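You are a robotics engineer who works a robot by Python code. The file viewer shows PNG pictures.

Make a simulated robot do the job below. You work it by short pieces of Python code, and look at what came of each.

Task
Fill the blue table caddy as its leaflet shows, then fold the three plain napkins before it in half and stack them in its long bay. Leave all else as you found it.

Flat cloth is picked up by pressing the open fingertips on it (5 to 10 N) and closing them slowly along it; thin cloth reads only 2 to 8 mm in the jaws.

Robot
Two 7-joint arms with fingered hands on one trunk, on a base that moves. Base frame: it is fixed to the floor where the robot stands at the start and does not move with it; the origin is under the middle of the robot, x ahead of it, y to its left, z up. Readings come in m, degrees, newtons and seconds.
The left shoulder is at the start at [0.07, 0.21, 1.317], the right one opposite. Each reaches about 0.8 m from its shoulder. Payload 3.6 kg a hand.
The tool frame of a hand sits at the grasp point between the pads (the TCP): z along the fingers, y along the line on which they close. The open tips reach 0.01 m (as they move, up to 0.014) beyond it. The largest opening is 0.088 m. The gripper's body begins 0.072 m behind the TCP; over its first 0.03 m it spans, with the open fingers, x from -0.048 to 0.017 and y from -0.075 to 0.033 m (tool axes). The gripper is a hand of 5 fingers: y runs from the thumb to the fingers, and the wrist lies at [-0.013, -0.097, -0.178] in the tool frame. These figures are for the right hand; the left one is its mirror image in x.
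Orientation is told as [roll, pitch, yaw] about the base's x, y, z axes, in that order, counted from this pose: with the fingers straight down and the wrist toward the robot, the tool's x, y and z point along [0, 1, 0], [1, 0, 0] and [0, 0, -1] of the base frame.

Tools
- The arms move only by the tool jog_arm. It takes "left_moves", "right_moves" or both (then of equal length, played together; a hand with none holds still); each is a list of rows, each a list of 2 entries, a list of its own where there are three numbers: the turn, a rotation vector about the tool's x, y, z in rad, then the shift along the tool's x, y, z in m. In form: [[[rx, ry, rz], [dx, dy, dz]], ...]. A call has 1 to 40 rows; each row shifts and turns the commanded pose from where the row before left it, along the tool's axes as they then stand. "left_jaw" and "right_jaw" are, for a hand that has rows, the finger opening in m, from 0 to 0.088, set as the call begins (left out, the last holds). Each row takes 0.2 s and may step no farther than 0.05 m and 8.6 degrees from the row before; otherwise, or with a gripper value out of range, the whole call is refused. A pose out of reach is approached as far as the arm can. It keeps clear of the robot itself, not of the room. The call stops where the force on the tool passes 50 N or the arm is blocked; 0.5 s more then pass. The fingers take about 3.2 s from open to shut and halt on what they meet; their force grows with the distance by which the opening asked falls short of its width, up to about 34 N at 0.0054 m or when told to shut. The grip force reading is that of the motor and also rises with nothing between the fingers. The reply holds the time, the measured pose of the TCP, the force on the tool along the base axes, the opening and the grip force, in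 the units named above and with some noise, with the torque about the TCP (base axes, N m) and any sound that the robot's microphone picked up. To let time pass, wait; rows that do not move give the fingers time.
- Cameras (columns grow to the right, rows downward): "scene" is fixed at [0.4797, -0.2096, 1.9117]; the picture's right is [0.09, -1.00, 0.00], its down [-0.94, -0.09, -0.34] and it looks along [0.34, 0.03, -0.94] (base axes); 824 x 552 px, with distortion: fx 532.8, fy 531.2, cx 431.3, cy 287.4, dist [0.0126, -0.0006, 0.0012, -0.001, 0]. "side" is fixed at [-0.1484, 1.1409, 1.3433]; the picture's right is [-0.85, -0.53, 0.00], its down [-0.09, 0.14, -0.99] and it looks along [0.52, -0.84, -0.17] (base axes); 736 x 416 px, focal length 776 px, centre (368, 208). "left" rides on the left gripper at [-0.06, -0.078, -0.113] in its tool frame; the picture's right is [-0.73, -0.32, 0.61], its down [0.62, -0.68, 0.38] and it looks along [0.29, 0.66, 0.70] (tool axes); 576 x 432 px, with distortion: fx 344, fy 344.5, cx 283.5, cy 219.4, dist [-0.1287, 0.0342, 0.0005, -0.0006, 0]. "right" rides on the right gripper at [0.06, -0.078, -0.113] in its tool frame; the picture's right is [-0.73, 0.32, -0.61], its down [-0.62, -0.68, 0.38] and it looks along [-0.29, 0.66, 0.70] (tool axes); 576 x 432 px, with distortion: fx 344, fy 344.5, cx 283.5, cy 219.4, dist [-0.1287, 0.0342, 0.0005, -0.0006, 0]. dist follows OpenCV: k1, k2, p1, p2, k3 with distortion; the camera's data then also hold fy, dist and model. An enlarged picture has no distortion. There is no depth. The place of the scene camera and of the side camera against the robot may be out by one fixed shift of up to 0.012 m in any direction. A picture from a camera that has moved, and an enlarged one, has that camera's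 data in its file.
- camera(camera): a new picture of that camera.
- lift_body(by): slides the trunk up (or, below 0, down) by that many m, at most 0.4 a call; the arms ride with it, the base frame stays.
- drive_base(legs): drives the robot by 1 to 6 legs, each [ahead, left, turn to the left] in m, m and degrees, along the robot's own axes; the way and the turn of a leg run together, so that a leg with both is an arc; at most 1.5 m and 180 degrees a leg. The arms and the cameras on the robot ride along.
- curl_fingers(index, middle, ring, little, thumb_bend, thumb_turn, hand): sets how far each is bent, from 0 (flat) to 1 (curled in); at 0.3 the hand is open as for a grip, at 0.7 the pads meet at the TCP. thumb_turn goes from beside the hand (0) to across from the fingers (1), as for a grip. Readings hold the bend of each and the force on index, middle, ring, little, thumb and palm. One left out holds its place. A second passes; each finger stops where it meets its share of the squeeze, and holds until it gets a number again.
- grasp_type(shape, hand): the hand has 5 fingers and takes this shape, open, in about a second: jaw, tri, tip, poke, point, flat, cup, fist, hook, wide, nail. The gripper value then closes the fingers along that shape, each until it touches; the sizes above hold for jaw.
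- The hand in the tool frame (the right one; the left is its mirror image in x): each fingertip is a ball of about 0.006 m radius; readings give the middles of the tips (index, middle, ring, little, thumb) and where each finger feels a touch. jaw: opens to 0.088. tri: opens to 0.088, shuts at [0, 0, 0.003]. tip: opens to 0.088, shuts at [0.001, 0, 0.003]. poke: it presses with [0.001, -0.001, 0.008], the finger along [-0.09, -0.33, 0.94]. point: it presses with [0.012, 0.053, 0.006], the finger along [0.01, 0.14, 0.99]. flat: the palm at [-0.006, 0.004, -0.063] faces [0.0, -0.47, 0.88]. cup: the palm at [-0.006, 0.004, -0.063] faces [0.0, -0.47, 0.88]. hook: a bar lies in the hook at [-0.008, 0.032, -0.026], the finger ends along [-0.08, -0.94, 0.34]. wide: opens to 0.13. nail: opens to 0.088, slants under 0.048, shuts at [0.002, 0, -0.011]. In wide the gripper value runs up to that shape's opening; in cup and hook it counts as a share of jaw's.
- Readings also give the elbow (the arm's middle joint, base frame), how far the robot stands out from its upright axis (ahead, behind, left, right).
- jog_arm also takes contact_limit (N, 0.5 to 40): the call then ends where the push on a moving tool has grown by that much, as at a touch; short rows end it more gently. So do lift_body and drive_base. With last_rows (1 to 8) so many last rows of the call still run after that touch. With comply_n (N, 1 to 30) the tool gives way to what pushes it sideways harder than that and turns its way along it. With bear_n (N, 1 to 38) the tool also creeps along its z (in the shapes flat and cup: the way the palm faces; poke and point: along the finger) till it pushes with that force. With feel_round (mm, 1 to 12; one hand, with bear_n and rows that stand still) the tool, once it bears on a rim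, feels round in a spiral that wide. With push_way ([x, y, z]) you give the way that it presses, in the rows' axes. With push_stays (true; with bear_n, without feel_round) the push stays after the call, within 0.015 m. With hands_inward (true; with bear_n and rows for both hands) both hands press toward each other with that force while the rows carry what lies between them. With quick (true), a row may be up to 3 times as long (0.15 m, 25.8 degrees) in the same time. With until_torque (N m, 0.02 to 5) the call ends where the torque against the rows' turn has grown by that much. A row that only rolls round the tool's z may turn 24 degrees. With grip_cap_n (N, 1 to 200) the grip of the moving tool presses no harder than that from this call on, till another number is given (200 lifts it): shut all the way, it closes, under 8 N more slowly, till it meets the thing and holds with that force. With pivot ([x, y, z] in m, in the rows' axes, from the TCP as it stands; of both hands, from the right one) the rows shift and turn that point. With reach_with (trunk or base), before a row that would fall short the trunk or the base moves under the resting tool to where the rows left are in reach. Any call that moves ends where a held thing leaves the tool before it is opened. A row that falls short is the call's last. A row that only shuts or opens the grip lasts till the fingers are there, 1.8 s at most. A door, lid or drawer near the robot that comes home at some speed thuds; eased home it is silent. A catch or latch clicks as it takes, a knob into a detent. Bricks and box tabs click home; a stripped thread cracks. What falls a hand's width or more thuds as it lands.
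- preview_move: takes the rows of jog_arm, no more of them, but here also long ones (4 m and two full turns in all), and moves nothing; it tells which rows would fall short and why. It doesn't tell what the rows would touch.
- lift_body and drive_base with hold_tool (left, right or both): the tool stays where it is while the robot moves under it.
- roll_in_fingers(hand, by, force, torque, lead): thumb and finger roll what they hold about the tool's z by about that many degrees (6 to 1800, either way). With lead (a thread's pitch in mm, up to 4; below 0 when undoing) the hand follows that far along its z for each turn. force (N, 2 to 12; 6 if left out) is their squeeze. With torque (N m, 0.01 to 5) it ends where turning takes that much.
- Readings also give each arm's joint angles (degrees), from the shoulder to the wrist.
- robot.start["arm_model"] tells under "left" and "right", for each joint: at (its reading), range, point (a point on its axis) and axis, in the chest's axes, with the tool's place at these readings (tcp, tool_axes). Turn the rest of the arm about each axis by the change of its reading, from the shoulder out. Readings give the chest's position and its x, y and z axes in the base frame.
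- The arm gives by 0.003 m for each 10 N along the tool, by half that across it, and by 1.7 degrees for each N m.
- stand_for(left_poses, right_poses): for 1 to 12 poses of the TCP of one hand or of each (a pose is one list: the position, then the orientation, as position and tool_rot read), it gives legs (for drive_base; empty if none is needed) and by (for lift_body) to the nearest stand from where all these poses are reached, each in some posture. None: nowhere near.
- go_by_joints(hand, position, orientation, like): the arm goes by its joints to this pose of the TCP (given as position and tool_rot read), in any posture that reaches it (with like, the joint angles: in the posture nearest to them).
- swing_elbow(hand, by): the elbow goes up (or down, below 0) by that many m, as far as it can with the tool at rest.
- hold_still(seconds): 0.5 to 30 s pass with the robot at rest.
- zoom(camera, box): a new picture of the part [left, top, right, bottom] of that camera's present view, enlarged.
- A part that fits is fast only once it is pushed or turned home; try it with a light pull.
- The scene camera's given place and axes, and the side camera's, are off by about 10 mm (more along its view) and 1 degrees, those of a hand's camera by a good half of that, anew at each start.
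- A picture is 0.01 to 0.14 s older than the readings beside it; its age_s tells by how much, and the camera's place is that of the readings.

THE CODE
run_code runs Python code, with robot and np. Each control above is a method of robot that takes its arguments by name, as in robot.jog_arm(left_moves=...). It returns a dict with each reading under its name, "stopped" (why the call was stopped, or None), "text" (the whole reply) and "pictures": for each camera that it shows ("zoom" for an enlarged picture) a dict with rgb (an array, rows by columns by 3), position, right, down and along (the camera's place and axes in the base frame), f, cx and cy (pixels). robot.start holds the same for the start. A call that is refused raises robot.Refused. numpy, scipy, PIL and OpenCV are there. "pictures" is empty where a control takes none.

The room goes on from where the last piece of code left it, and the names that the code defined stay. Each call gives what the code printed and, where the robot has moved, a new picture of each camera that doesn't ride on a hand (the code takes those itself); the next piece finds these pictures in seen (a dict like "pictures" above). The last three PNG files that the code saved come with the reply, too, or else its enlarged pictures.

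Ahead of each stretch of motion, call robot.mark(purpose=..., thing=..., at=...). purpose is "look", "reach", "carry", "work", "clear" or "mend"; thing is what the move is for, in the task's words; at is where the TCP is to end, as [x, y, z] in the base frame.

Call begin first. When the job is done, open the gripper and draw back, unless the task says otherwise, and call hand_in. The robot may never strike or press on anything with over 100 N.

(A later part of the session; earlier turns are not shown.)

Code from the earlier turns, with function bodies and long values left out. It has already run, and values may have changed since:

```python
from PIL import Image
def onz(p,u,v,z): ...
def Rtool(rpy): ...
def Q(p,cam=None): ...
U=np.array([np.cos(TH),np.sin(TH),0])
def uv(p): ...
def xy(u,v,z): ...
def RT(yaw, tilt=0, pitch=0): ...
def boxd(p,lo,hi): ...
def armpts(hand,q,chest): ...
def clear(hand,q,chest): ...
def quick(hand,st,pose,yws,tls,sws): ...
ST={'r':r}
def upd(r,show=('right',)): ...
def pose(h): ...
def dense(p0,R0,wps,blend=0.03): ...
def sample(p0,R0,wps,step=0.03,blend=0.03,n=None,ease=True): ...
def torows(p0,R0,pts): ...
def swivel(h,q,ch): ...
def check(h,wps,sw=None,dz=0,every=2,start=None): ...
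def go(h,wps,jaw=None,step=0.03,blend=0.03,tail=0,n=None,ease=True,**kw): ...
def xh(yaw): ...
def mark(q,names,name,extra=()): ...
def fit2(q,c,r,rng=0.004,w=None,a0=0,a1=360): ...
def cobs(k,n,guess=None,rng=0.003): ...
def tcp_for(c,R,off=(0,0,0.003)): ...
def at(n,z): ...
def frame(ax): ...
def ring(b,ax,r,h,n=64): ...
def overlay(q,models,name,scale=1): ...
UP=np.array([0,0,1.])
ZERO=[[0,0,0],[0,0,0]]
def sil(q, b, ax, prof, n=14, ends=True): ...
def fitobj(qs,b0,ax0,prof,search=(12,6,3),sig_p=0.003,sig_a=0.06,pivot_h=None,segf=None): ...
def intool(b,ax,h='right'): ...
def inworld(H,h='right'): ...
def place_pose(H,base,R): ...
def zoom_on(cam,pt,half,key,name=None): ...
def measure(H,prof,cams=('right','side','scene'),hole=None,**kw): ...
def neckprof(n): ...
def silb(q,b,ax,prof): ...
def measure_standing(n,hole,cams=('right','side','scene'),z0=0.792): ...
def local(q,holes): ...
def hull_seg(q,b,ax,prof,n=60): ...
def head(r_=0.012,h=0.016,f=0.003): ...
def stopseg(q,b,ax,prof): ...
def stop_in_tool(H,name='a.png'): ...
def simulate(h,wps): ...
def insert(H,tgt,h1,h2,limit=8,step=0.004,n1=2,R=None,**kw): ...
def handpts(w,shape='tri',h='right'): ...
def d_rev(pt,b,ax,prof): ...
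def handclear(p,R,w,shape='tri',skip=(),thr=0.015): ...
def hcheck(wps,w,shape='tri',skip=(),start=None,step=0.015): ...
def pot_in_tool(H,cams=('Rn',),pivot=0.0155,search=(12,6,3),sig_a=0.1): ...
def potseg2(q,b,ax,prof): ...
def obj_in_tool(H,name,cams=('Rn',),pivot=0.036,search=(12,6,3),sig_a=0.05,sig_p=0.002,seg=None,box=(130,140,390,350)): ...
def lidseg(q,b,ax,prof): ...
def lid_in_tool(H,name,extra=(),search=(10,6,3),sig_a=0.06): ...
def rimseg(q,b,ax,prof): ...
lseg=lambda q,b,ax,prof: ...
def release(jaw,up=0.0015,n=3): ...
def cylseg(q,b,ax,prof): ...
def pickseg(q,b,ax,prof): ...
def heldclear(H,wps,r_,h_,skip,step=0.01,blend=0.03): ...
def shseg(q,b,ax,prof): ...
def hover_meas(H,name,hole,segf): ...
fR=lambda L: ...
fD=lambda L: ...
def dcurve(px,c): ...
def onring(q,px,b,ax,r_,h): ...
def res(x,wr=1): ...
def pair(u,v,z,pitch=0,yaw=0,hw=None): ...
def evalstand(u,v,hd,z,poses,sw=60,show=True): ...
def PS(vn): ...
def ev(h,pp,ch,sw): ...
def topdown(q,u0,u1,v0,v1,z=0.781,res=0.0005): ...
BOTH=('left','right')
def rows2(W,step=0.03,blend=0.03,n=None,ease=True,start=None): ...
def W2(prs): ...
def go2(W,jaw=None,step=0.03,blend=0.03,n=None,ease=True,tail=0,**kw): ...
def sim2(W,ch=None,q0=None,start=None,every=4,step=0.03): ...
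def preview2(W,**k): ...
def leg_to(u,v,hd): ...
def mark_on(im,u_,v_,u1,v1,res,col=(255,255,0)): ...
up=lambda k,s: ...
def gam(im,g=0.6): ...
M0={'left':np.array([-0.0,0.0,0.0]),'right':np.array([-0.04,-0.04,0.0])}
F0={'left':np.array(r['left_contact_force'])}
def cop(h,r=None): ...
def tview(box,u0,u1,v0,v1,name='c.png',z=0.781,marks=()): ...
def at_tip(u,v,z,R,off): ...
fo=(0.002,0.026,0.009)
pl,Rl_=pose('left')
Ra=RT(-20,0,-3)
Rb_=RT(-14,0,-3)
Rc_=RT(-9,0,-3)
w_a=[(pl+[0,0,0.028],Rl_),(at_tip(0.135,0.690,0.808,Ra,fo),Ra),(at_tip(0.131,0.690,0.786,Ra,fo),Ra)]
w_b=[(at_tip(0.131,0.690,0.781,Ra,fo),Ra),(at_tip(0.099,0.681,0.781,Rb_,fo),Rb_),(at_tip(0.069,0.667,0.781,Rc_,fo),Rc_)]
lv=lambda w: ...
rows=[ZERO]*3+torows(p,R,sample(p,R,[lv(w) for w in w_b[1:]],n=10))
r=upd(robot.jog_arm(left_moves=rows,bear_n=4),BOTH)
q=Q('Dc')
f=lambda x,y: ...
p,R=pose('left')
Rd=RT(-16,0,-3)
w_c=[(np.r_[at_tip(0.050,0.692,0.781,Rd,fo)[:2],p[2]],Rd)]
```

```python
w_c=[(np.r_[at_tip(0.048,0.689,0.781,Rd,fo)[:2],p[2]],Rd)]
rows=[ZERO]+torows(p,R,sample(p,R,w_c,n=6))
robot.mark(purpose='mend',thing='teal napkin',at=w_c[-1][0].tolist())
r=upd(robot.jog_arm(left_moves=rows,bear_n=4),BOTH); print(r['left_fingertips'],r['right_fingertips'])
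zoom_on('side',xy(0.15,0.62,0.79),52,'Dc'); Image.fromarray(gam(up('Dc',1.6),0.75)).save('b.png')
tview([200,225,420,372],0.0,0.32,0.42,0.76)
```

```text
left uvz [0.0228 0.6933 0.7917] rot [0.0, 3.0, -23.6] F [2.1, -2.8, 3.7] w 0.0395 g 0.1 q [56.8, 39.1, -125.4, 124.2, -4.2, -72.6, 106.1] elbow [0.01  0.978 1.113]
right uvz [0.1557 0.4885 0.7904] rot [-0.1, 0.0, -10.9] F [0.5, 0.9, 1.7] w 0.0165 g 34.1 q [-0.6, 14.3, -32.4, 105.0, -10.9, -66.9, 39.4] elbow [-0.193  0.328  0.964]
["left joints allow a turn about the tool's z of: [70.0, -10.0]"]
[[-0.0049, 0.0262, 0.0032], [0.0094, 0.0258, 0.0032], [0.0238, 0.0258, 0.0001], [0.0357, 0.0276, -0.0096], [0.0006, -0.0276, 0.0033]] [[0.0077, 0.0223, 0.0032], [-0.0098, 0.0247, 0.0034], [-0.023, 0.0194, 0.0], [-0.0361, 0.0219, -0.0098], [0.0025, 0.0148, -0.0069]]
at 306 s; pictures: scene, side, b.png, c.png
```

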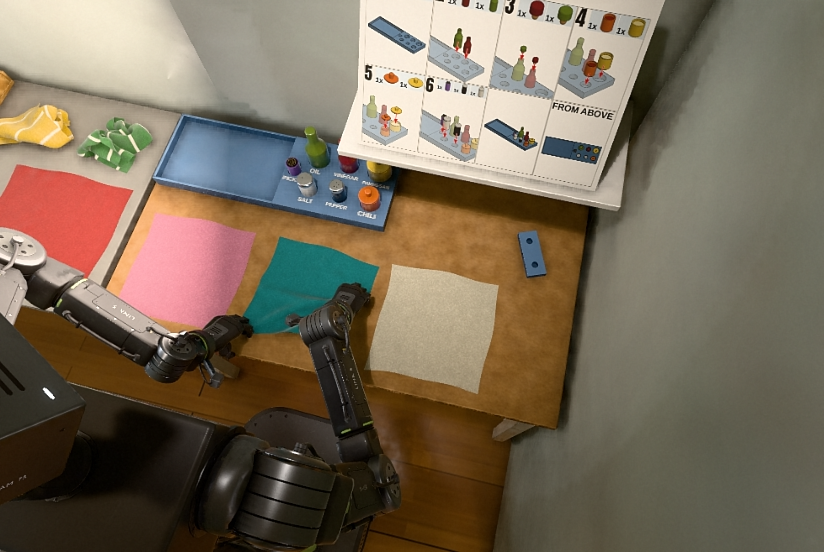

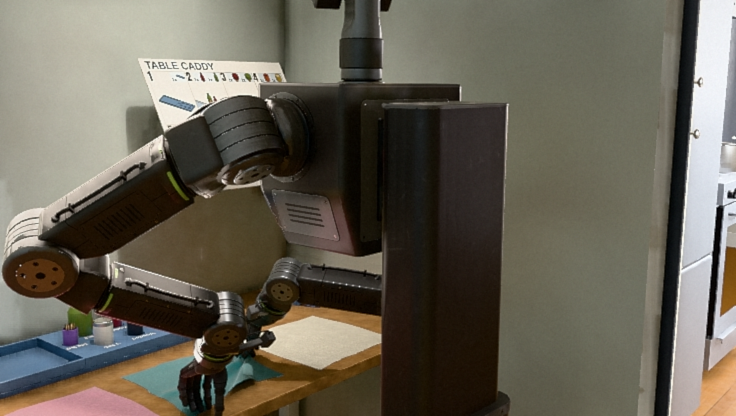

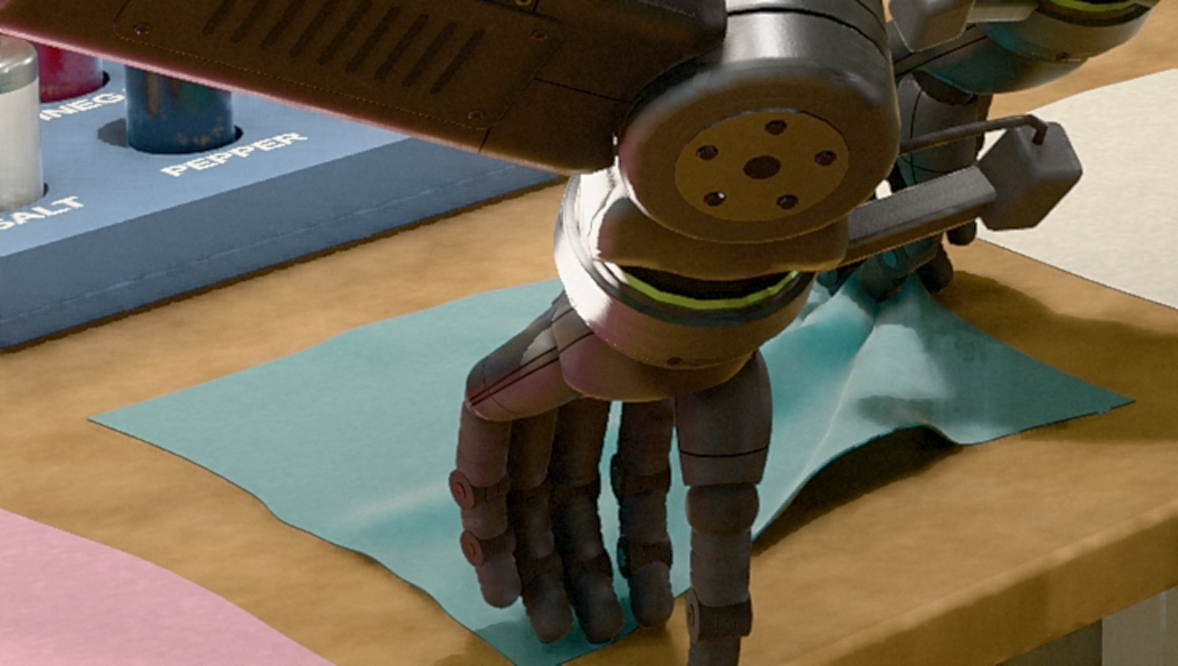

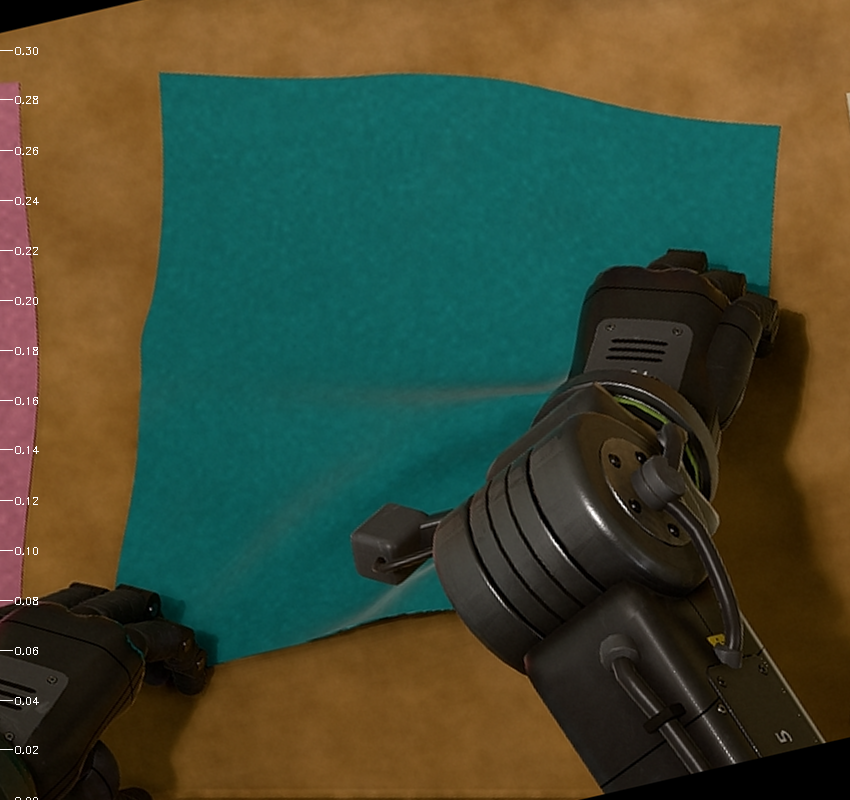

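```python
p,R=pose('left'); Rn=RT(-7,0,0.7); tl=xy(0.1665,0.679,0.796)
w=[(p+[0,0,0.016],R),(xy(0.15,0.681,0.812),Rn),(tl,Rn)]
print(simulate('left',w))
robot.mark(purpose='mend',thing='teal napkin',at=xy(0.1665,0.679,0.79).tolist())
r=go('left',w,jaw=0.036,step=0.02,blend=0.015,tail=2); print(r['left_fingertips'],r['left_moment'])
M0['left']=np.array(r['left_moment']); F0['left']=np.array(r['left_contact_force'])
tview([200,225,420,372],0.0,0.32,0.42,0.76,marks=[uv(pose('left')[0])])
zoom_on('side',pose('left')[0],30,'Dz'); Image.fromarray(gam(up('Dz',1.4),0.75)).save('b.png')
```

```text
(np.float64(0.301), np.float64(98.09783481519165), np.float64(3.4057372323400984e-06), array([  64.,   33., -116.,  105.,   10.,  -62.,  104.]))
left uvz [0.1664 0.6804 0.7947] rot [0.0, -0.2, -14.6] F [-0.3, 0.3, -0.1] w 0.0365 g 0.1 q [60.5, 34.5, -112.3, 105.3, 9.8, -63.0, 100.5] elbow [0.035 0.953 1.123]
["left joints allow a turn about the tool's z of: [350.0, -90.0]"]
  err mm [-0.1  1.4 -1.3] deg 0.5 sw 94 shelf (np.float64(0.303), 'wrist') chest z 1.2645
[[-0.0048, 0.0243, 0.0033], [0.009, 0.0239, 0.0026], [0.023, 0.0234, -0.0011], [0.0352, 0.0255, -0.0097], [-0.0003, -0.0257, 0.0023]] [-0.04, -0.04, -0.01]
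at 308 s; pictures: scene, side, c.png, b.png
```

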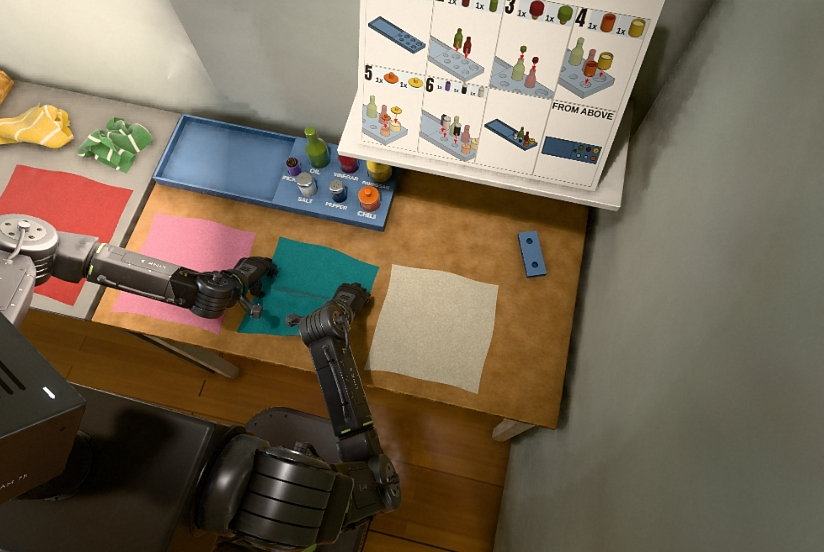

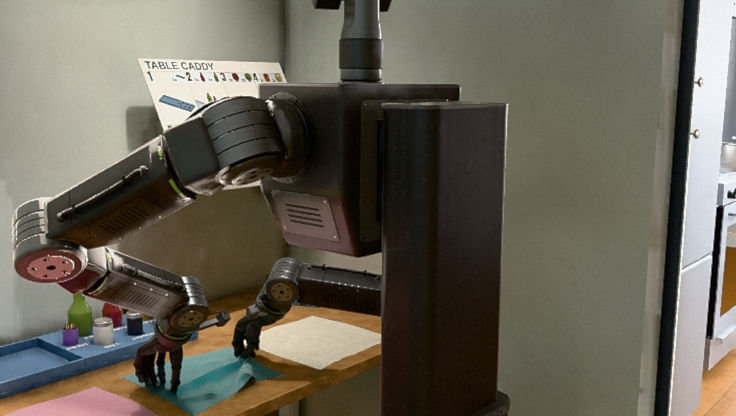

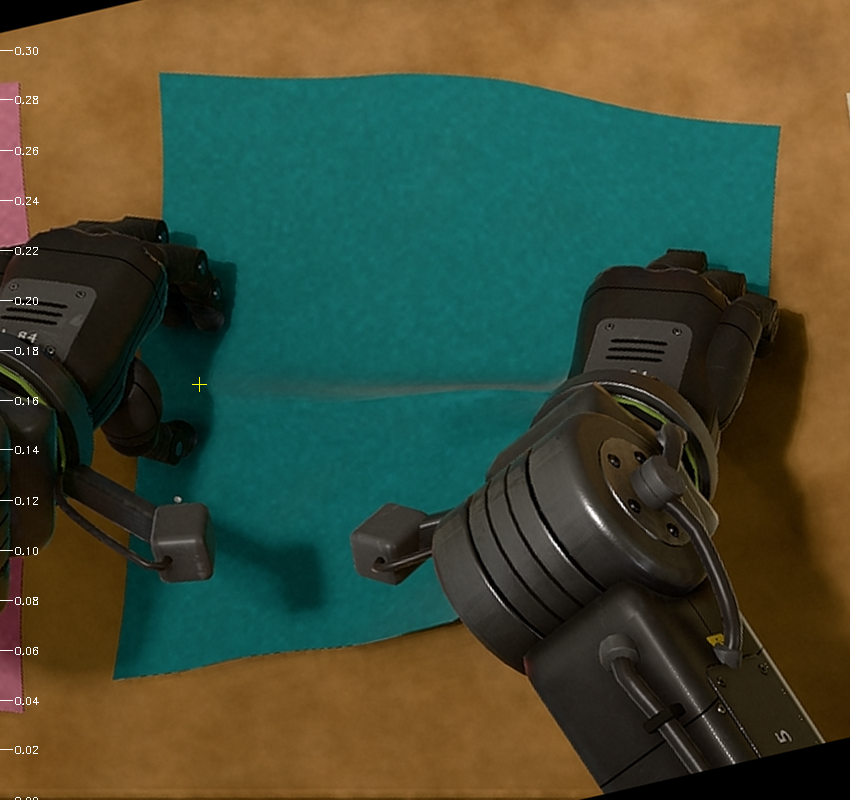

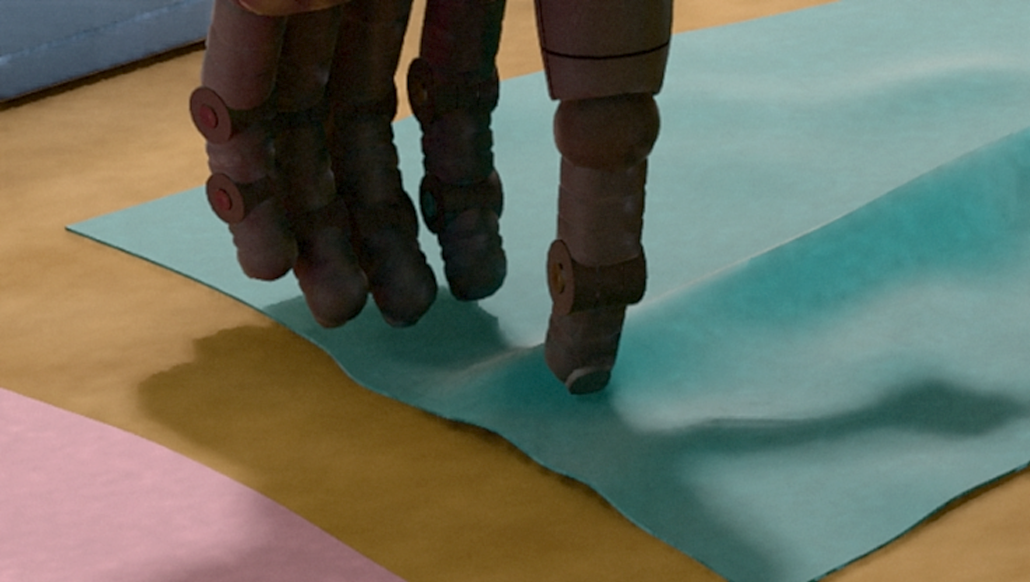

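```python
robot.mark(purpose='mend',thing='teal napkin',at=xy(0.168,0.68,0.79).tolist())
r=upd(robot.jog_arm(left_moves=[[[-np.radians(0.4),0,0],[0,0.002,0]]]+[ZERO]*5,bear_n=8),('left',)); print(r['left_fingertips']); y=cop('left')
```

```text
left uvz [0.1681 0.6791 0.7903] rot [0.1, -0.5, -14.7] F [-0.4, 0.9, 7.8] w 0.037 g 0.0 q [59.8, 33.9, -112.1, 104.0, 9.2, -62.5, 100.5] elbow [0.035 0.95  1.12 ]
["left joints allow a turn about the tool's z of: [350.0, -90.0]"]
[[-0.0048, 0.0243, 0.0033], [0.009, 0.0239, 0.0026], [0.023, 0.0234, -0.0011], [0.0352, 0.0255, -0.0097], [-0.0003, -0.0257, 0.0023]]
left F tool [ 0.6 -0.2 -7.9] M tool [0.199 0.01  0.01 ] cop x,y mm 1 -25
at 310 s; pictures: scene, side
```

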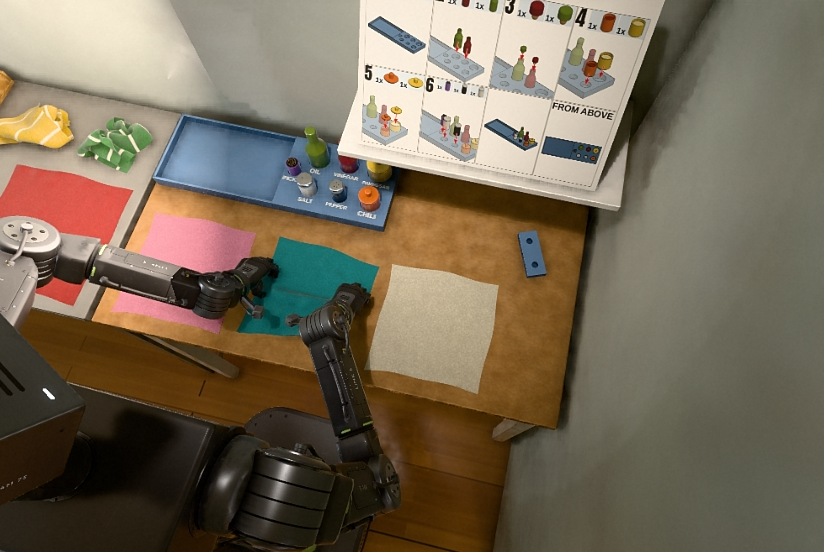

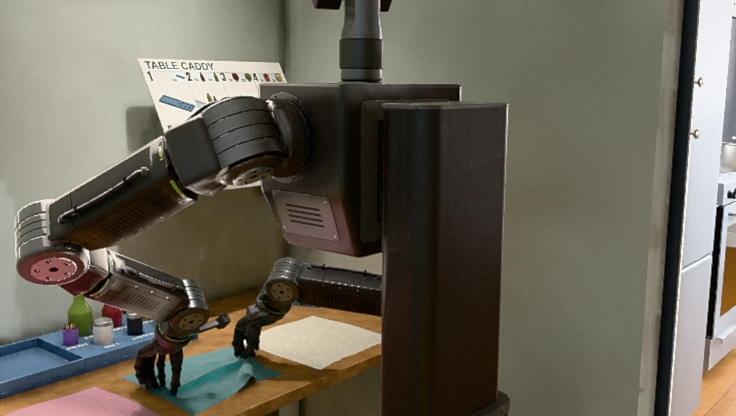

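```python
r=upd(robot.jog_arm(left_moves=[[[np.radians(0.6),0,0],[0,0,0]]]+[ZERO]*2,bear_n=8),('left',)); print(r['left_fingertips']); y=cop('left')
```

```text
left uvz [0.1683 0.6791 0.7907] rot [-0.1, -0.1, -14.8] F [0.6, 1.0, 7.1] w 0.0352 g 0.1 q [60.0, 34.0, -112.0, 104.0, 9.8, -62.1, 100.2] elbow [0.035 0.951 1.12 ]
["left joints allow a turn about the tool's z of: [350.0, -90.0]"]
[[-0.0048, 0.0243, 0.0033], [0.009, 0.0239, 0.0026], [0.023, 0.0234, -0.0011], [0.0352, 0.0255, -0.0097], [0.0, -0.0254, 0.0021]]
left F tool [ 0.9  0.7 -7.2] M tool [ 0.344 -0.029  0.049] cop x,y mm -5 -49
at 311 s; pictures: scene, side
```

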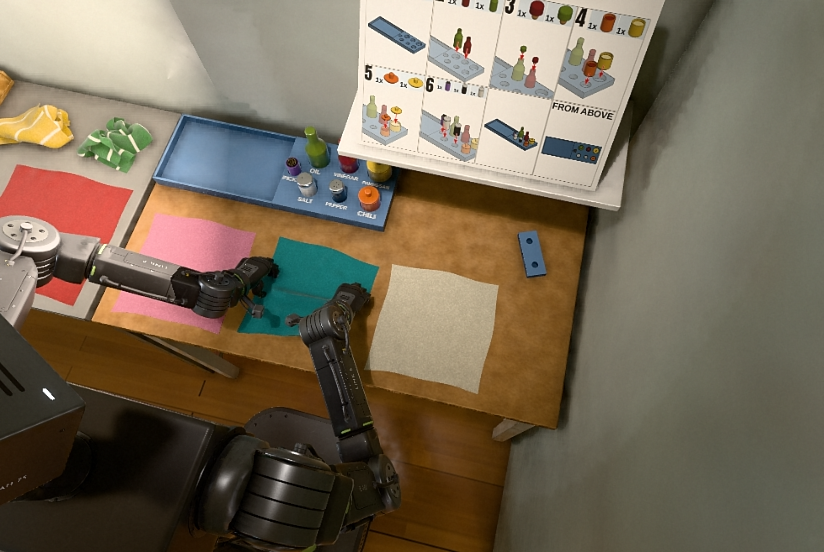

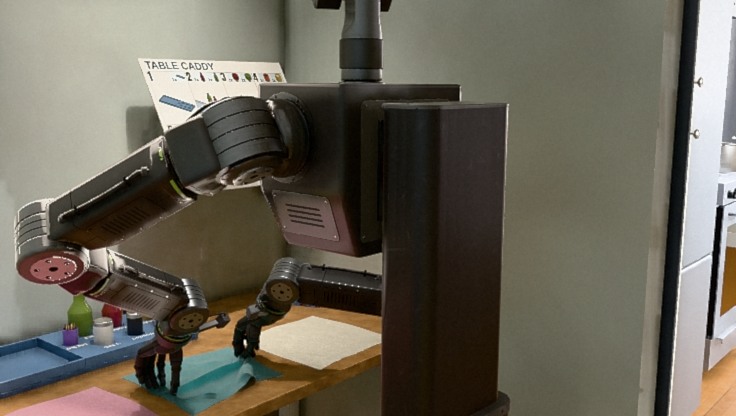

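```python
def cop(h,r=None):
    r=r or ST['r']; R=Rtool(r[h+'_tool_rot']); F=R.T@(np.array(r[h+'_contact_force'])-F0[h]); M=R.T@(np.array(r[h+'_moment'])-M0[h])
    y=(M[0]+0.009*F[1])/F[2]; y2=(M[0]-0.14*F[1])/F[2]
    print(h,'F tool',F.round(1),'M tool',M.round(3),'cop y mm raw',round(y*1000),'no-side-force',round(y2*1000)); return y,y2
r=upd(robot.jog_arm(left_moves=[[[np.radians(1.2),0,0],[0,0,0]]]+[ZERO]*2,bear_n=8),('left',)); print(r['left_fingertips']); y=cop('left')
zoom_on('side',pose('left')[0]-[0,0,0.004],16,'Dz'); Image.fromarray(gam(up('Dz',1.4),0.7)).save('b.png')
```

```text
left uvz [0.1692 0.679  0.7904] rot [0.0, 0.6, -14.8] F [0.5, 0.6, 6.9] w 0.0365 g 0.1 q [60.3, 33.8, -111.9, 103.6, 11.1, -61.8, 99.4] elbow [0.036 0.951 1.121]
["left joints allow a turn about the tool's z of: [350.0, -90.0]"]
[[-0.005, 0.0233, 0.003], [0.009, 0.0236, 0.0023], [0.023, 0.0234, -0.0011], [0.0352, 0.0255, -0.0097], [-0.0018, -0.0244, 0.0027]]
left F tool [ 0.5  0.6 -7. ] M tool [-0.064 -0.045  0.04 ] cop y mm raw 8 no-side-force 22
at 312 s; pictures: scene, side, b.png
```

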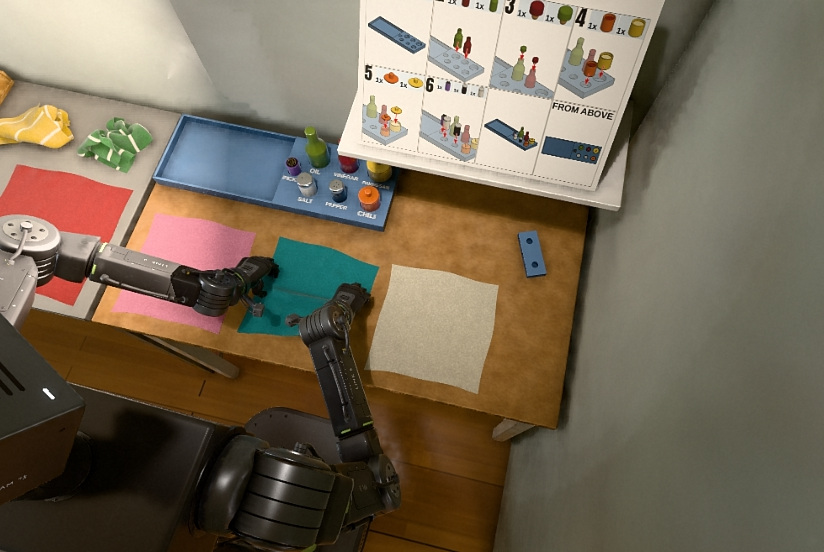

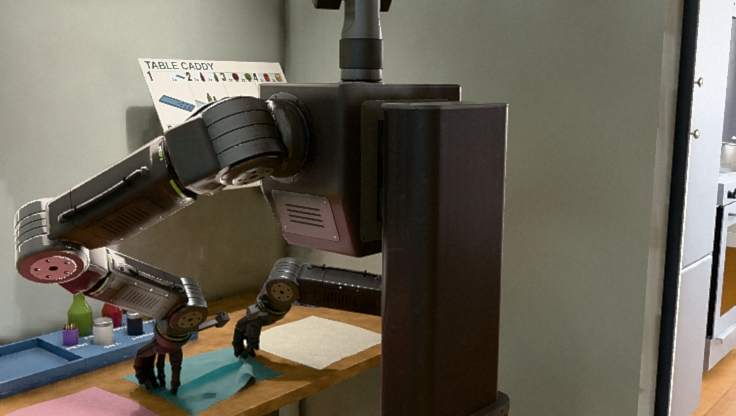

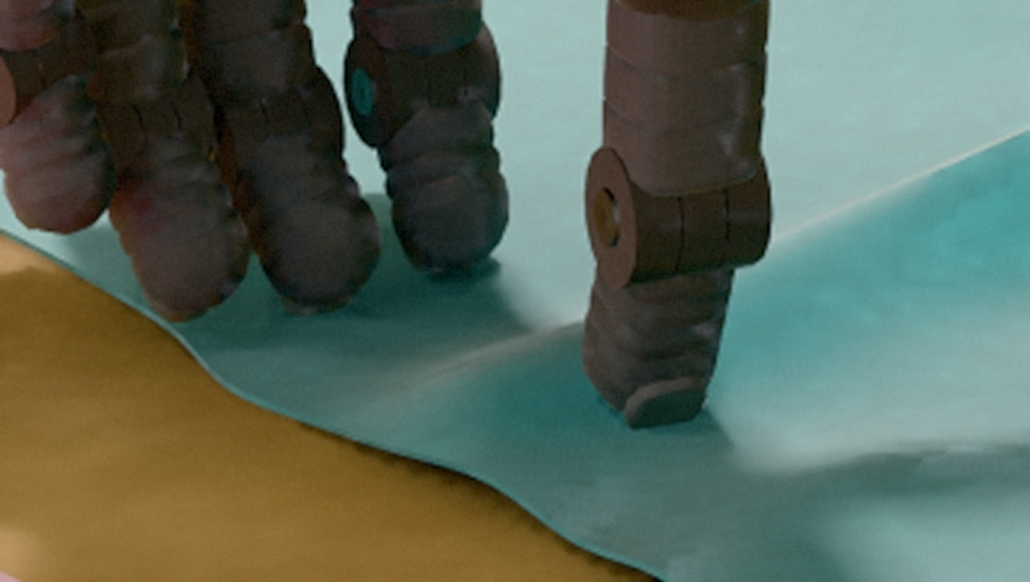

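```python
r=upd(robot.jog_arm(left_moves=[[[-np.radians(0.35),0,0],[0,0,0]]]+[ZERO]*2,bear_n=8),('left',)); print(r['left_fingertips']); y,y2=cop('left')
if abs(y2)<0.015:
    r=upd(robot.jog_arm(left_moves=[ZERO]*6,left_jaw=0.0,bear_n=8,grip_cap_n=20),BOTH); print(r['left_fingertips'],r['left_bend'])
    zoom_on('side',pose('left')[0]-[0,0,0.004],22,'Dz'); Image.fromarray(gam(up('Dz',1.4),0.7)).save('b.png')
    tview([200,225,420,372],0.0,0.32,0.42,0.76)
```

```text
left uvz [0.169  0.6789 0.7906] rot [0.0, 0.5, -14.8] F [-0.4, 0.1, 7.5] w 0.036 g 0.1 q [60.2, 33.8, -111.9, 103.6, 10.9, -61.7, 99.5] elbow [0.036 0.951 1.121]
["left joints allow a turn about the tool's z of: [360.0, -90.0]"]
[[-0.005, 0.0233, 0.003], [0.009, 0.0236, 0.0023], [0.023, 0.0234, -0.0011], [0.0352, 0.0255, -0.0097], [-0.0014, -0.0258, 0.0019]]
left F tool [-0.2 -0.1 -7.6] M tool [-0.119  0.021  0.04 ] cop y mm raw 16 no-side-force 14
STOPPED: stopped in row 3 (left hand): the held thing left the tool; the commanded pose is now the measured one
left uvz [0.1705 0.6784 0.7907] rot [-0.2, 0.4, -14.4] F [1.7, 0.2, 3.2] w 0.0 g 0.1 q [60.0, 33.8, -111.5, 103.6, 10.8, -62.0, 99.7] elbow [0.035 0.95  1.12 ]
right uvz [0.1559 0.4886 0.7908] rot [-0.1, 0.1, -11.0] F [0.3, 0.1, 0.3] w 0.0165 g 34.2 q [-0.5, 14.3, -32.4, 105.2, -10.8, -67.2, 39.3] elbow [-0.193  0.328  0.963]
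["left joints allow a turn about the tool's z of: [360.0, -90.0]", 'stopped in row 3 (left hand): the held thing left the tool; the commanded pose is now the measured one']
[[-0.0049, 0.0133, 0.0035], [0.0089, 0.0085, 0.0026], [0.0232, 0.0048, 0.0015], [0.0356, 0.0071, -0.0096], [0.0003, -0.0003, 0.0027]] [0.64, 0.68, 0.7, 0.7, 0.7, 1.0]
at 316 s; pictures: scene, side, b.png, c.png
```

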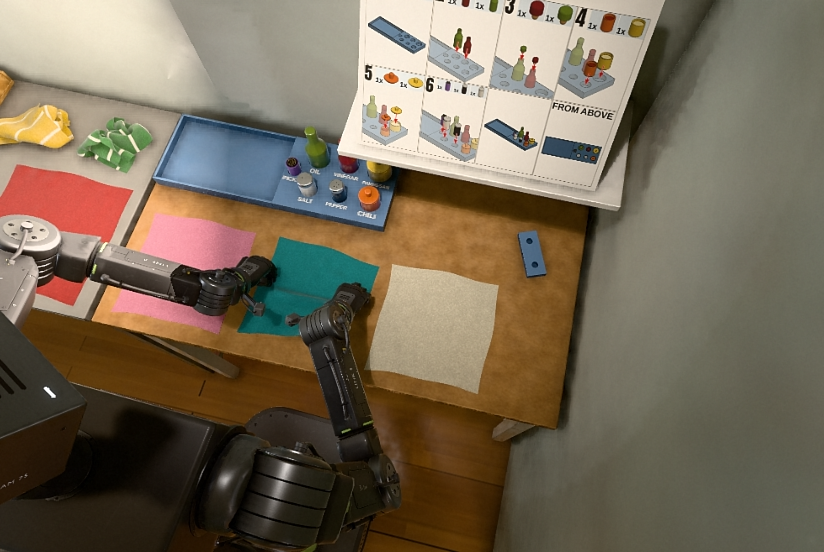

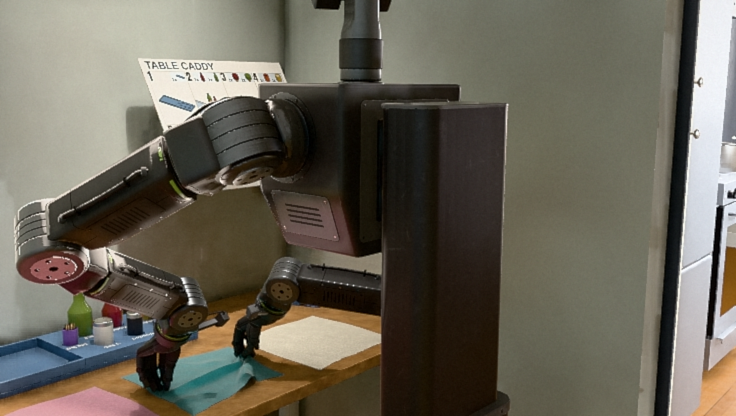

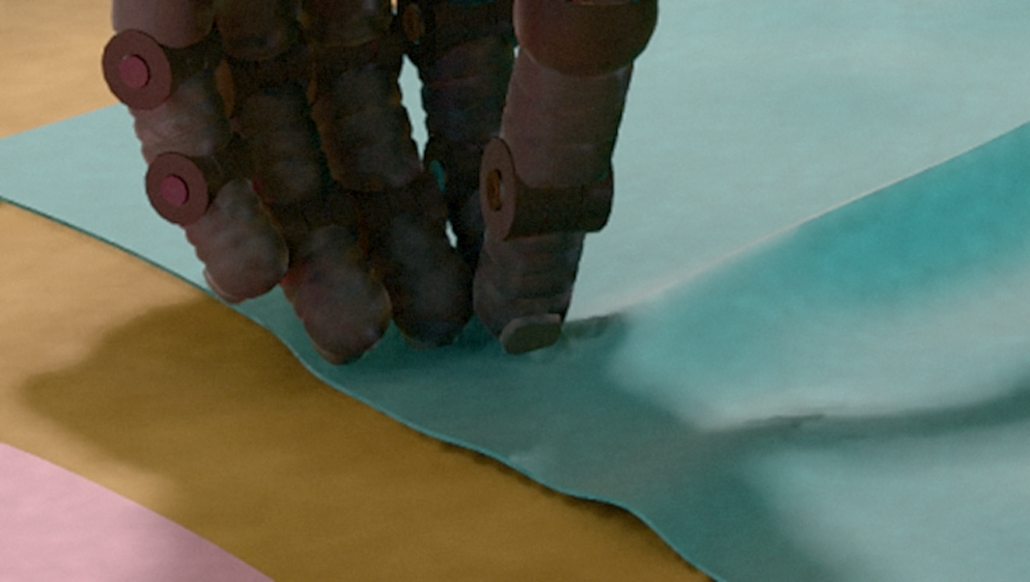

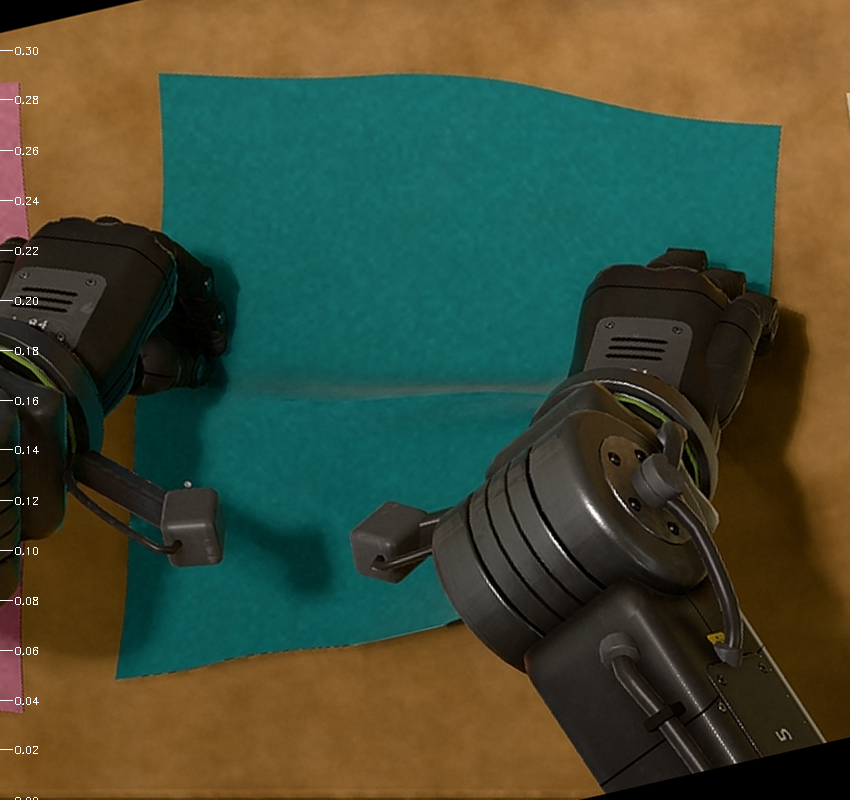

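```python
p,R=pose('left'); Rn=RT(-6,0,2.5); tl=xy(0.1685,0.679,0.795)
robot.mark(purpose='mend',thing='teal napkin',at=xy(0.1955,0.677,0.79).tolist())
rows=torows(p,R,[(p+[0,0,0.005],R),(tl+[0,0,0.002],Rn),(tl,Rn)])+[ZERO]*4
r=upd(robot.jog_arm(left_moves=rows,left_jaw=0.036),('left',)); print(r['left_fingertips'])
M0['left']=np.array(r['left_moment']); F0['left']=np.array(r['left_contact_force'])
tview([200,225,420,372],0.0,0.32,0.42,0.76,marks=[uv(pose('left')[0])])
p,R=pose('left'); print('thumb',uv(p+R@np.array(r['left_fingertips'][4])))
zoom_on('side',p-[0,0,0.004],24,'Dz'); Image.fromarray(gam(up('Dz',1.4),0.7)).save('b.png')
```

```text
left uvz [0.1677 0.6793 0.7934] rot [0.0, -2.4, -13.6] F [0.2, 0.0, -0.8] w 0.0357 g 0.1 q [58.5, 34.4, -111.2, 105.2, 6.3, -64.6, 102.0] elbow [0.031 0.953 1.116]
["left joints allow a turn about the tool's z of: [350.0, -20.0]"]
[[-0.0047, 0.0243, 0.0035], [0.0088, 0.0236, 0.0038], [0.0229, 0.0238, 0.0], [0.0357, 0.0262, -0.012], [-0.0002, -0.0251, 0.0033]]
thumb [0.1429 0.6817 0.7891]
at 317 s; pictures: scene, side, c.png, b.png
```

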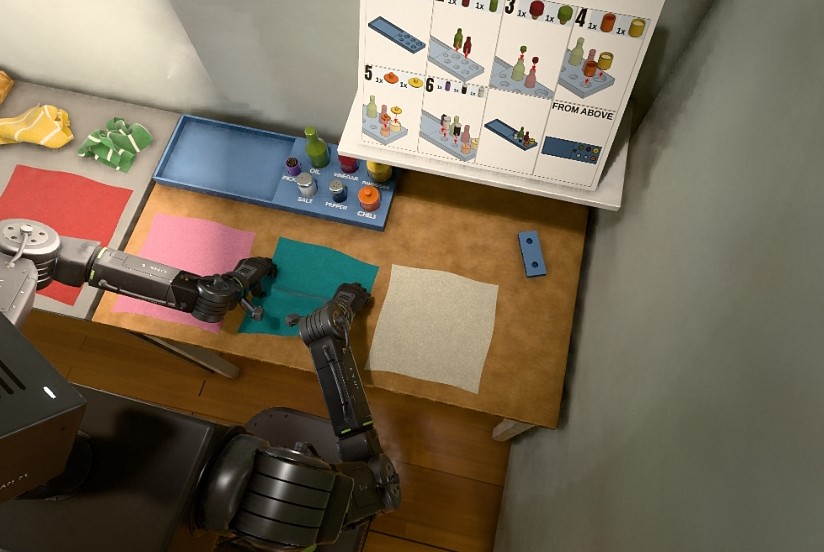

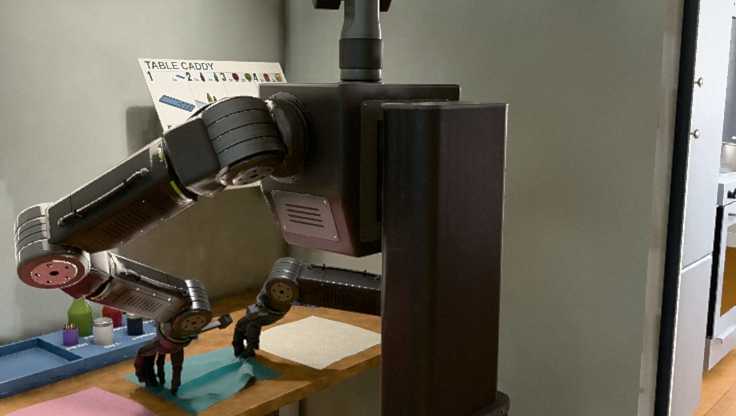

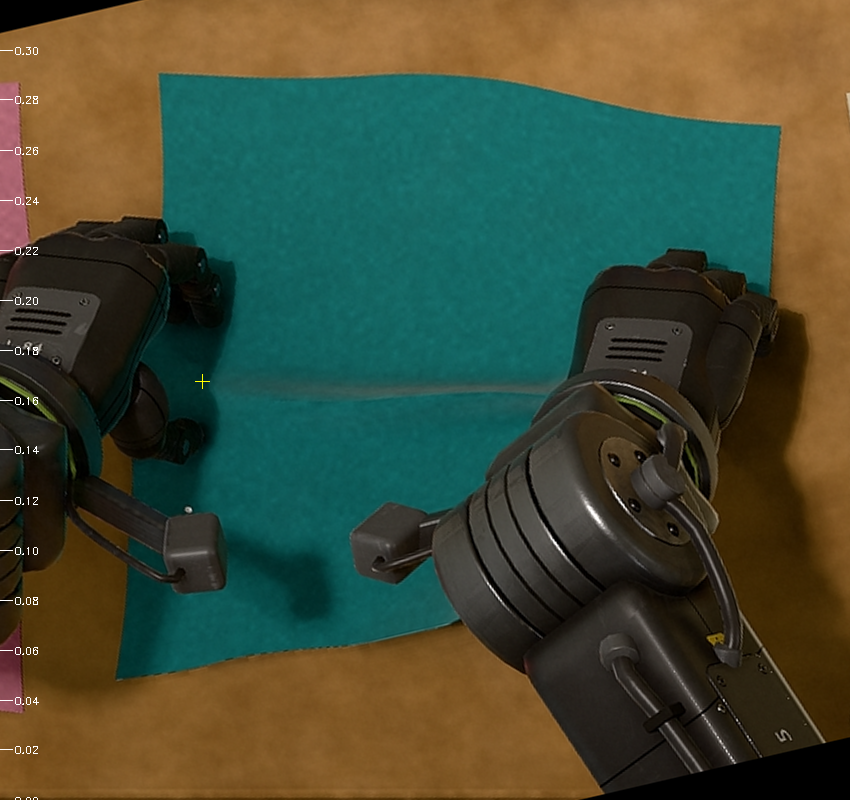

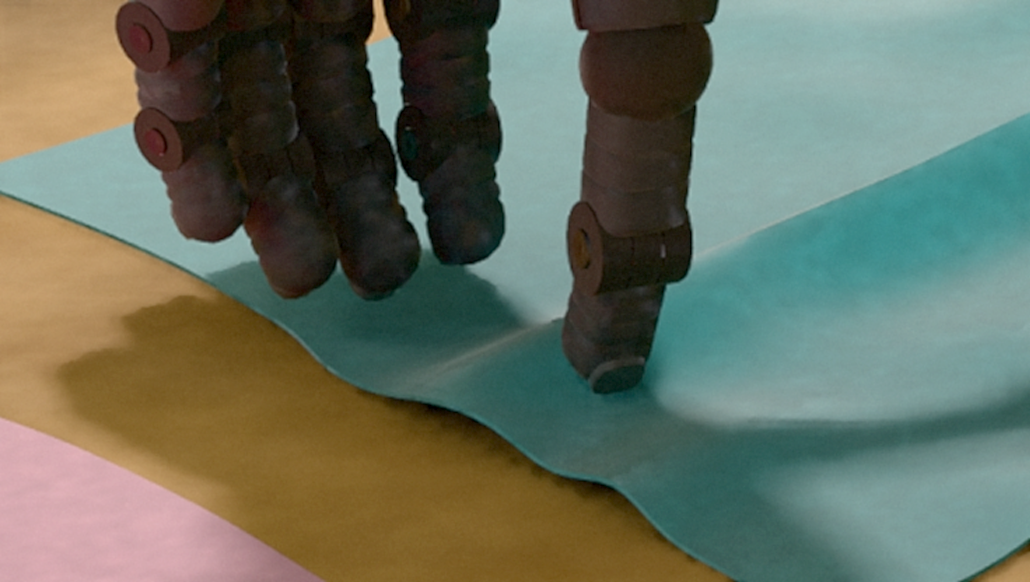

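```python
p,R=pose('left'); d=R.T@(0.026/7*np.cross(xh(-4),UP))
r=upd(robot.jog_arm(left_moves=[ZERO]*3+[[[0,0,0],d.tolist()]]*7+[ZERO],bear_n=6),BOTH); print(r['left_fingertips']); cop('left')
tview([200,225,420,372],0.0,0.32,0.42,0.76,marks=[uv(pose('left')[0])])
p,R=pose('left'); print('thumb',uv(p+R@np.array(r['left_fingertips'][4])))
zoom_on('side',p-[0,0,0.004]-0.015*U,24,'Dz'); Image.fromarray(gam(up('Dz',1.4),0.7)).save('b.png')
```

```text
left uvz [0.1929 0.677  0.7908] rot [-0.1, -2.2, -13.6] F [-1.5, 1.1, 2.3] w 0.0343 g 0.0 q [59.2, 32.8, -109.7, 100.0, 9.0, -60.9, 99.6] elbow [0.036 0.946 1.116]
right uvz [0.1555 0.4885 0.7906] rot [-0.1, 0.1, -11.0] F [0.5, 0.2, 0.7] w 0.0165 g 33.8 q [-0.5, 14.3, -32.4, 105.1, -10.8, -67.1, 39.3] elbow [-0.193  0.328  0.963]
["left joints allow a turn about the tool's z of: [350.0, -90.0]"]
[[-0.0047, 0.0243, 0.0035], [0.0088, 0.0236, 0.0038], [0.0229, 0.0238, 0.0], [0.0357, 0.0262, -0.012], [-0.0005, -0.0204, 0.0018]]
left F tool [ 0.7 -1.8 -3.2] M tool [ 0.061 -0.088  0.037] cop y mm raw -14 no-side-force -98
thumb [0.1727 0.6785 0.7882]
at 320 s; pictures: scene, side, c.png, b.png
```

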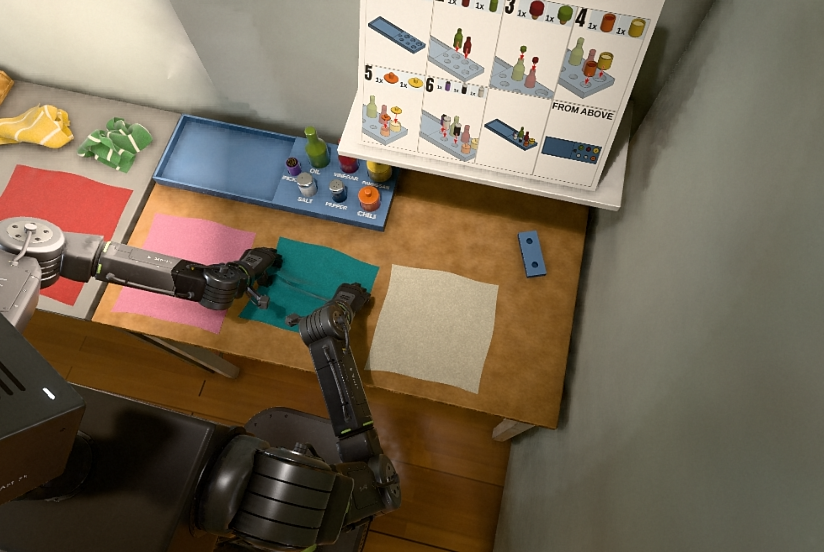

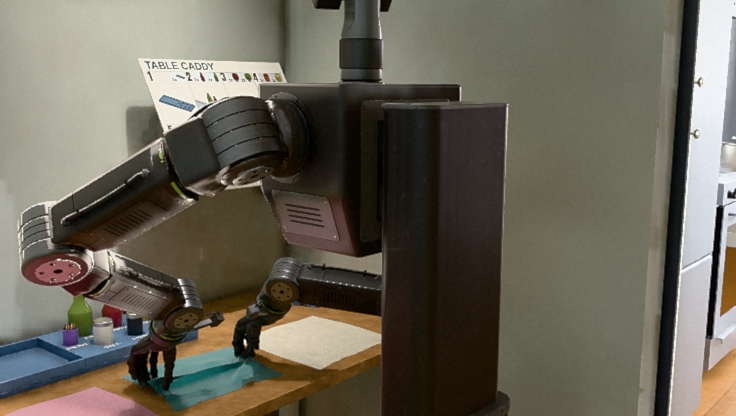

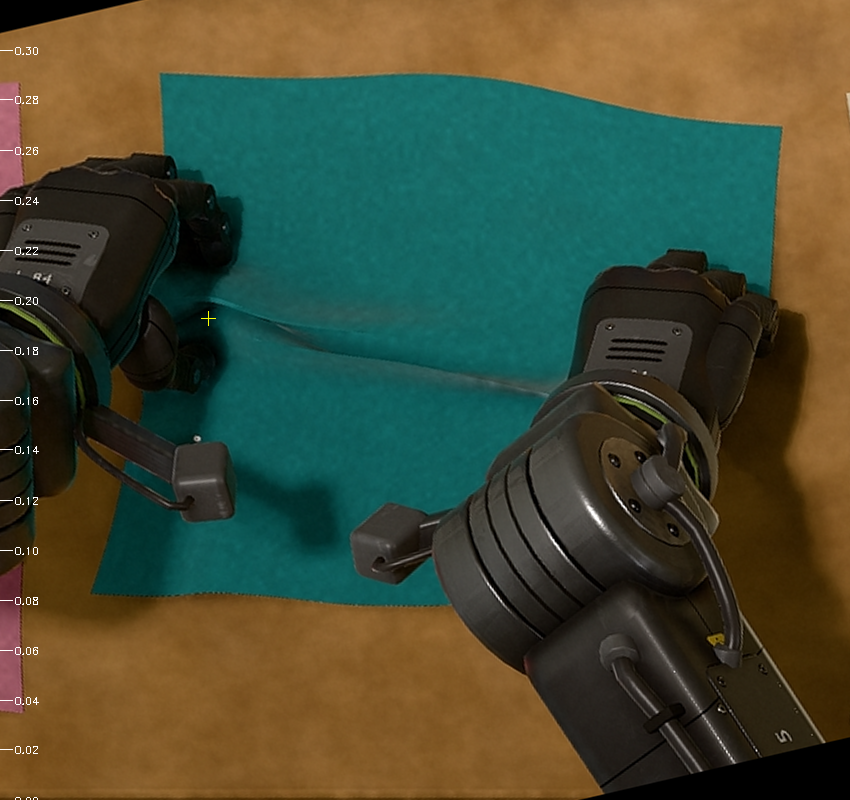

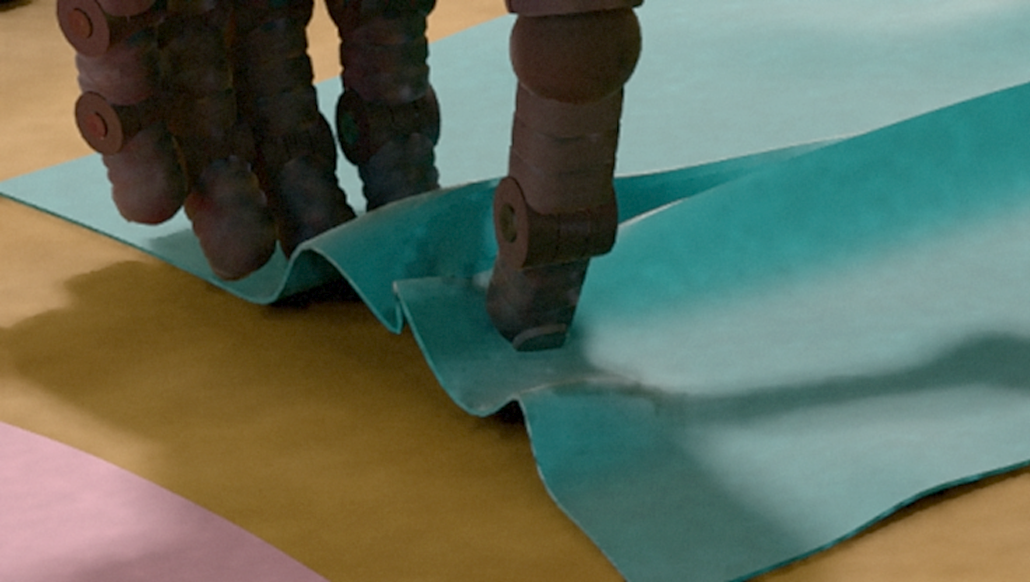

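```python
zoom_on('left',xy(0.19,0.665,0.79),110,'Lz'); Image.fromarray(gam(up('Lz',2),0.7)).save('a.png')
zoom_on('right',xy(0.18,0.62,0.79),150,'Rz'); Image.fromarray(gam(up('Rz',2),0.7)).save('b.png')
zoom_on('side',xy(0.17,0.60,0.79),46,'Dc'); Image.fromarray(gam(up('Dc',1.7),0.75)).save('c.png')
```

```text
at 320 s; pictures: a.png, b.png, c.png
```

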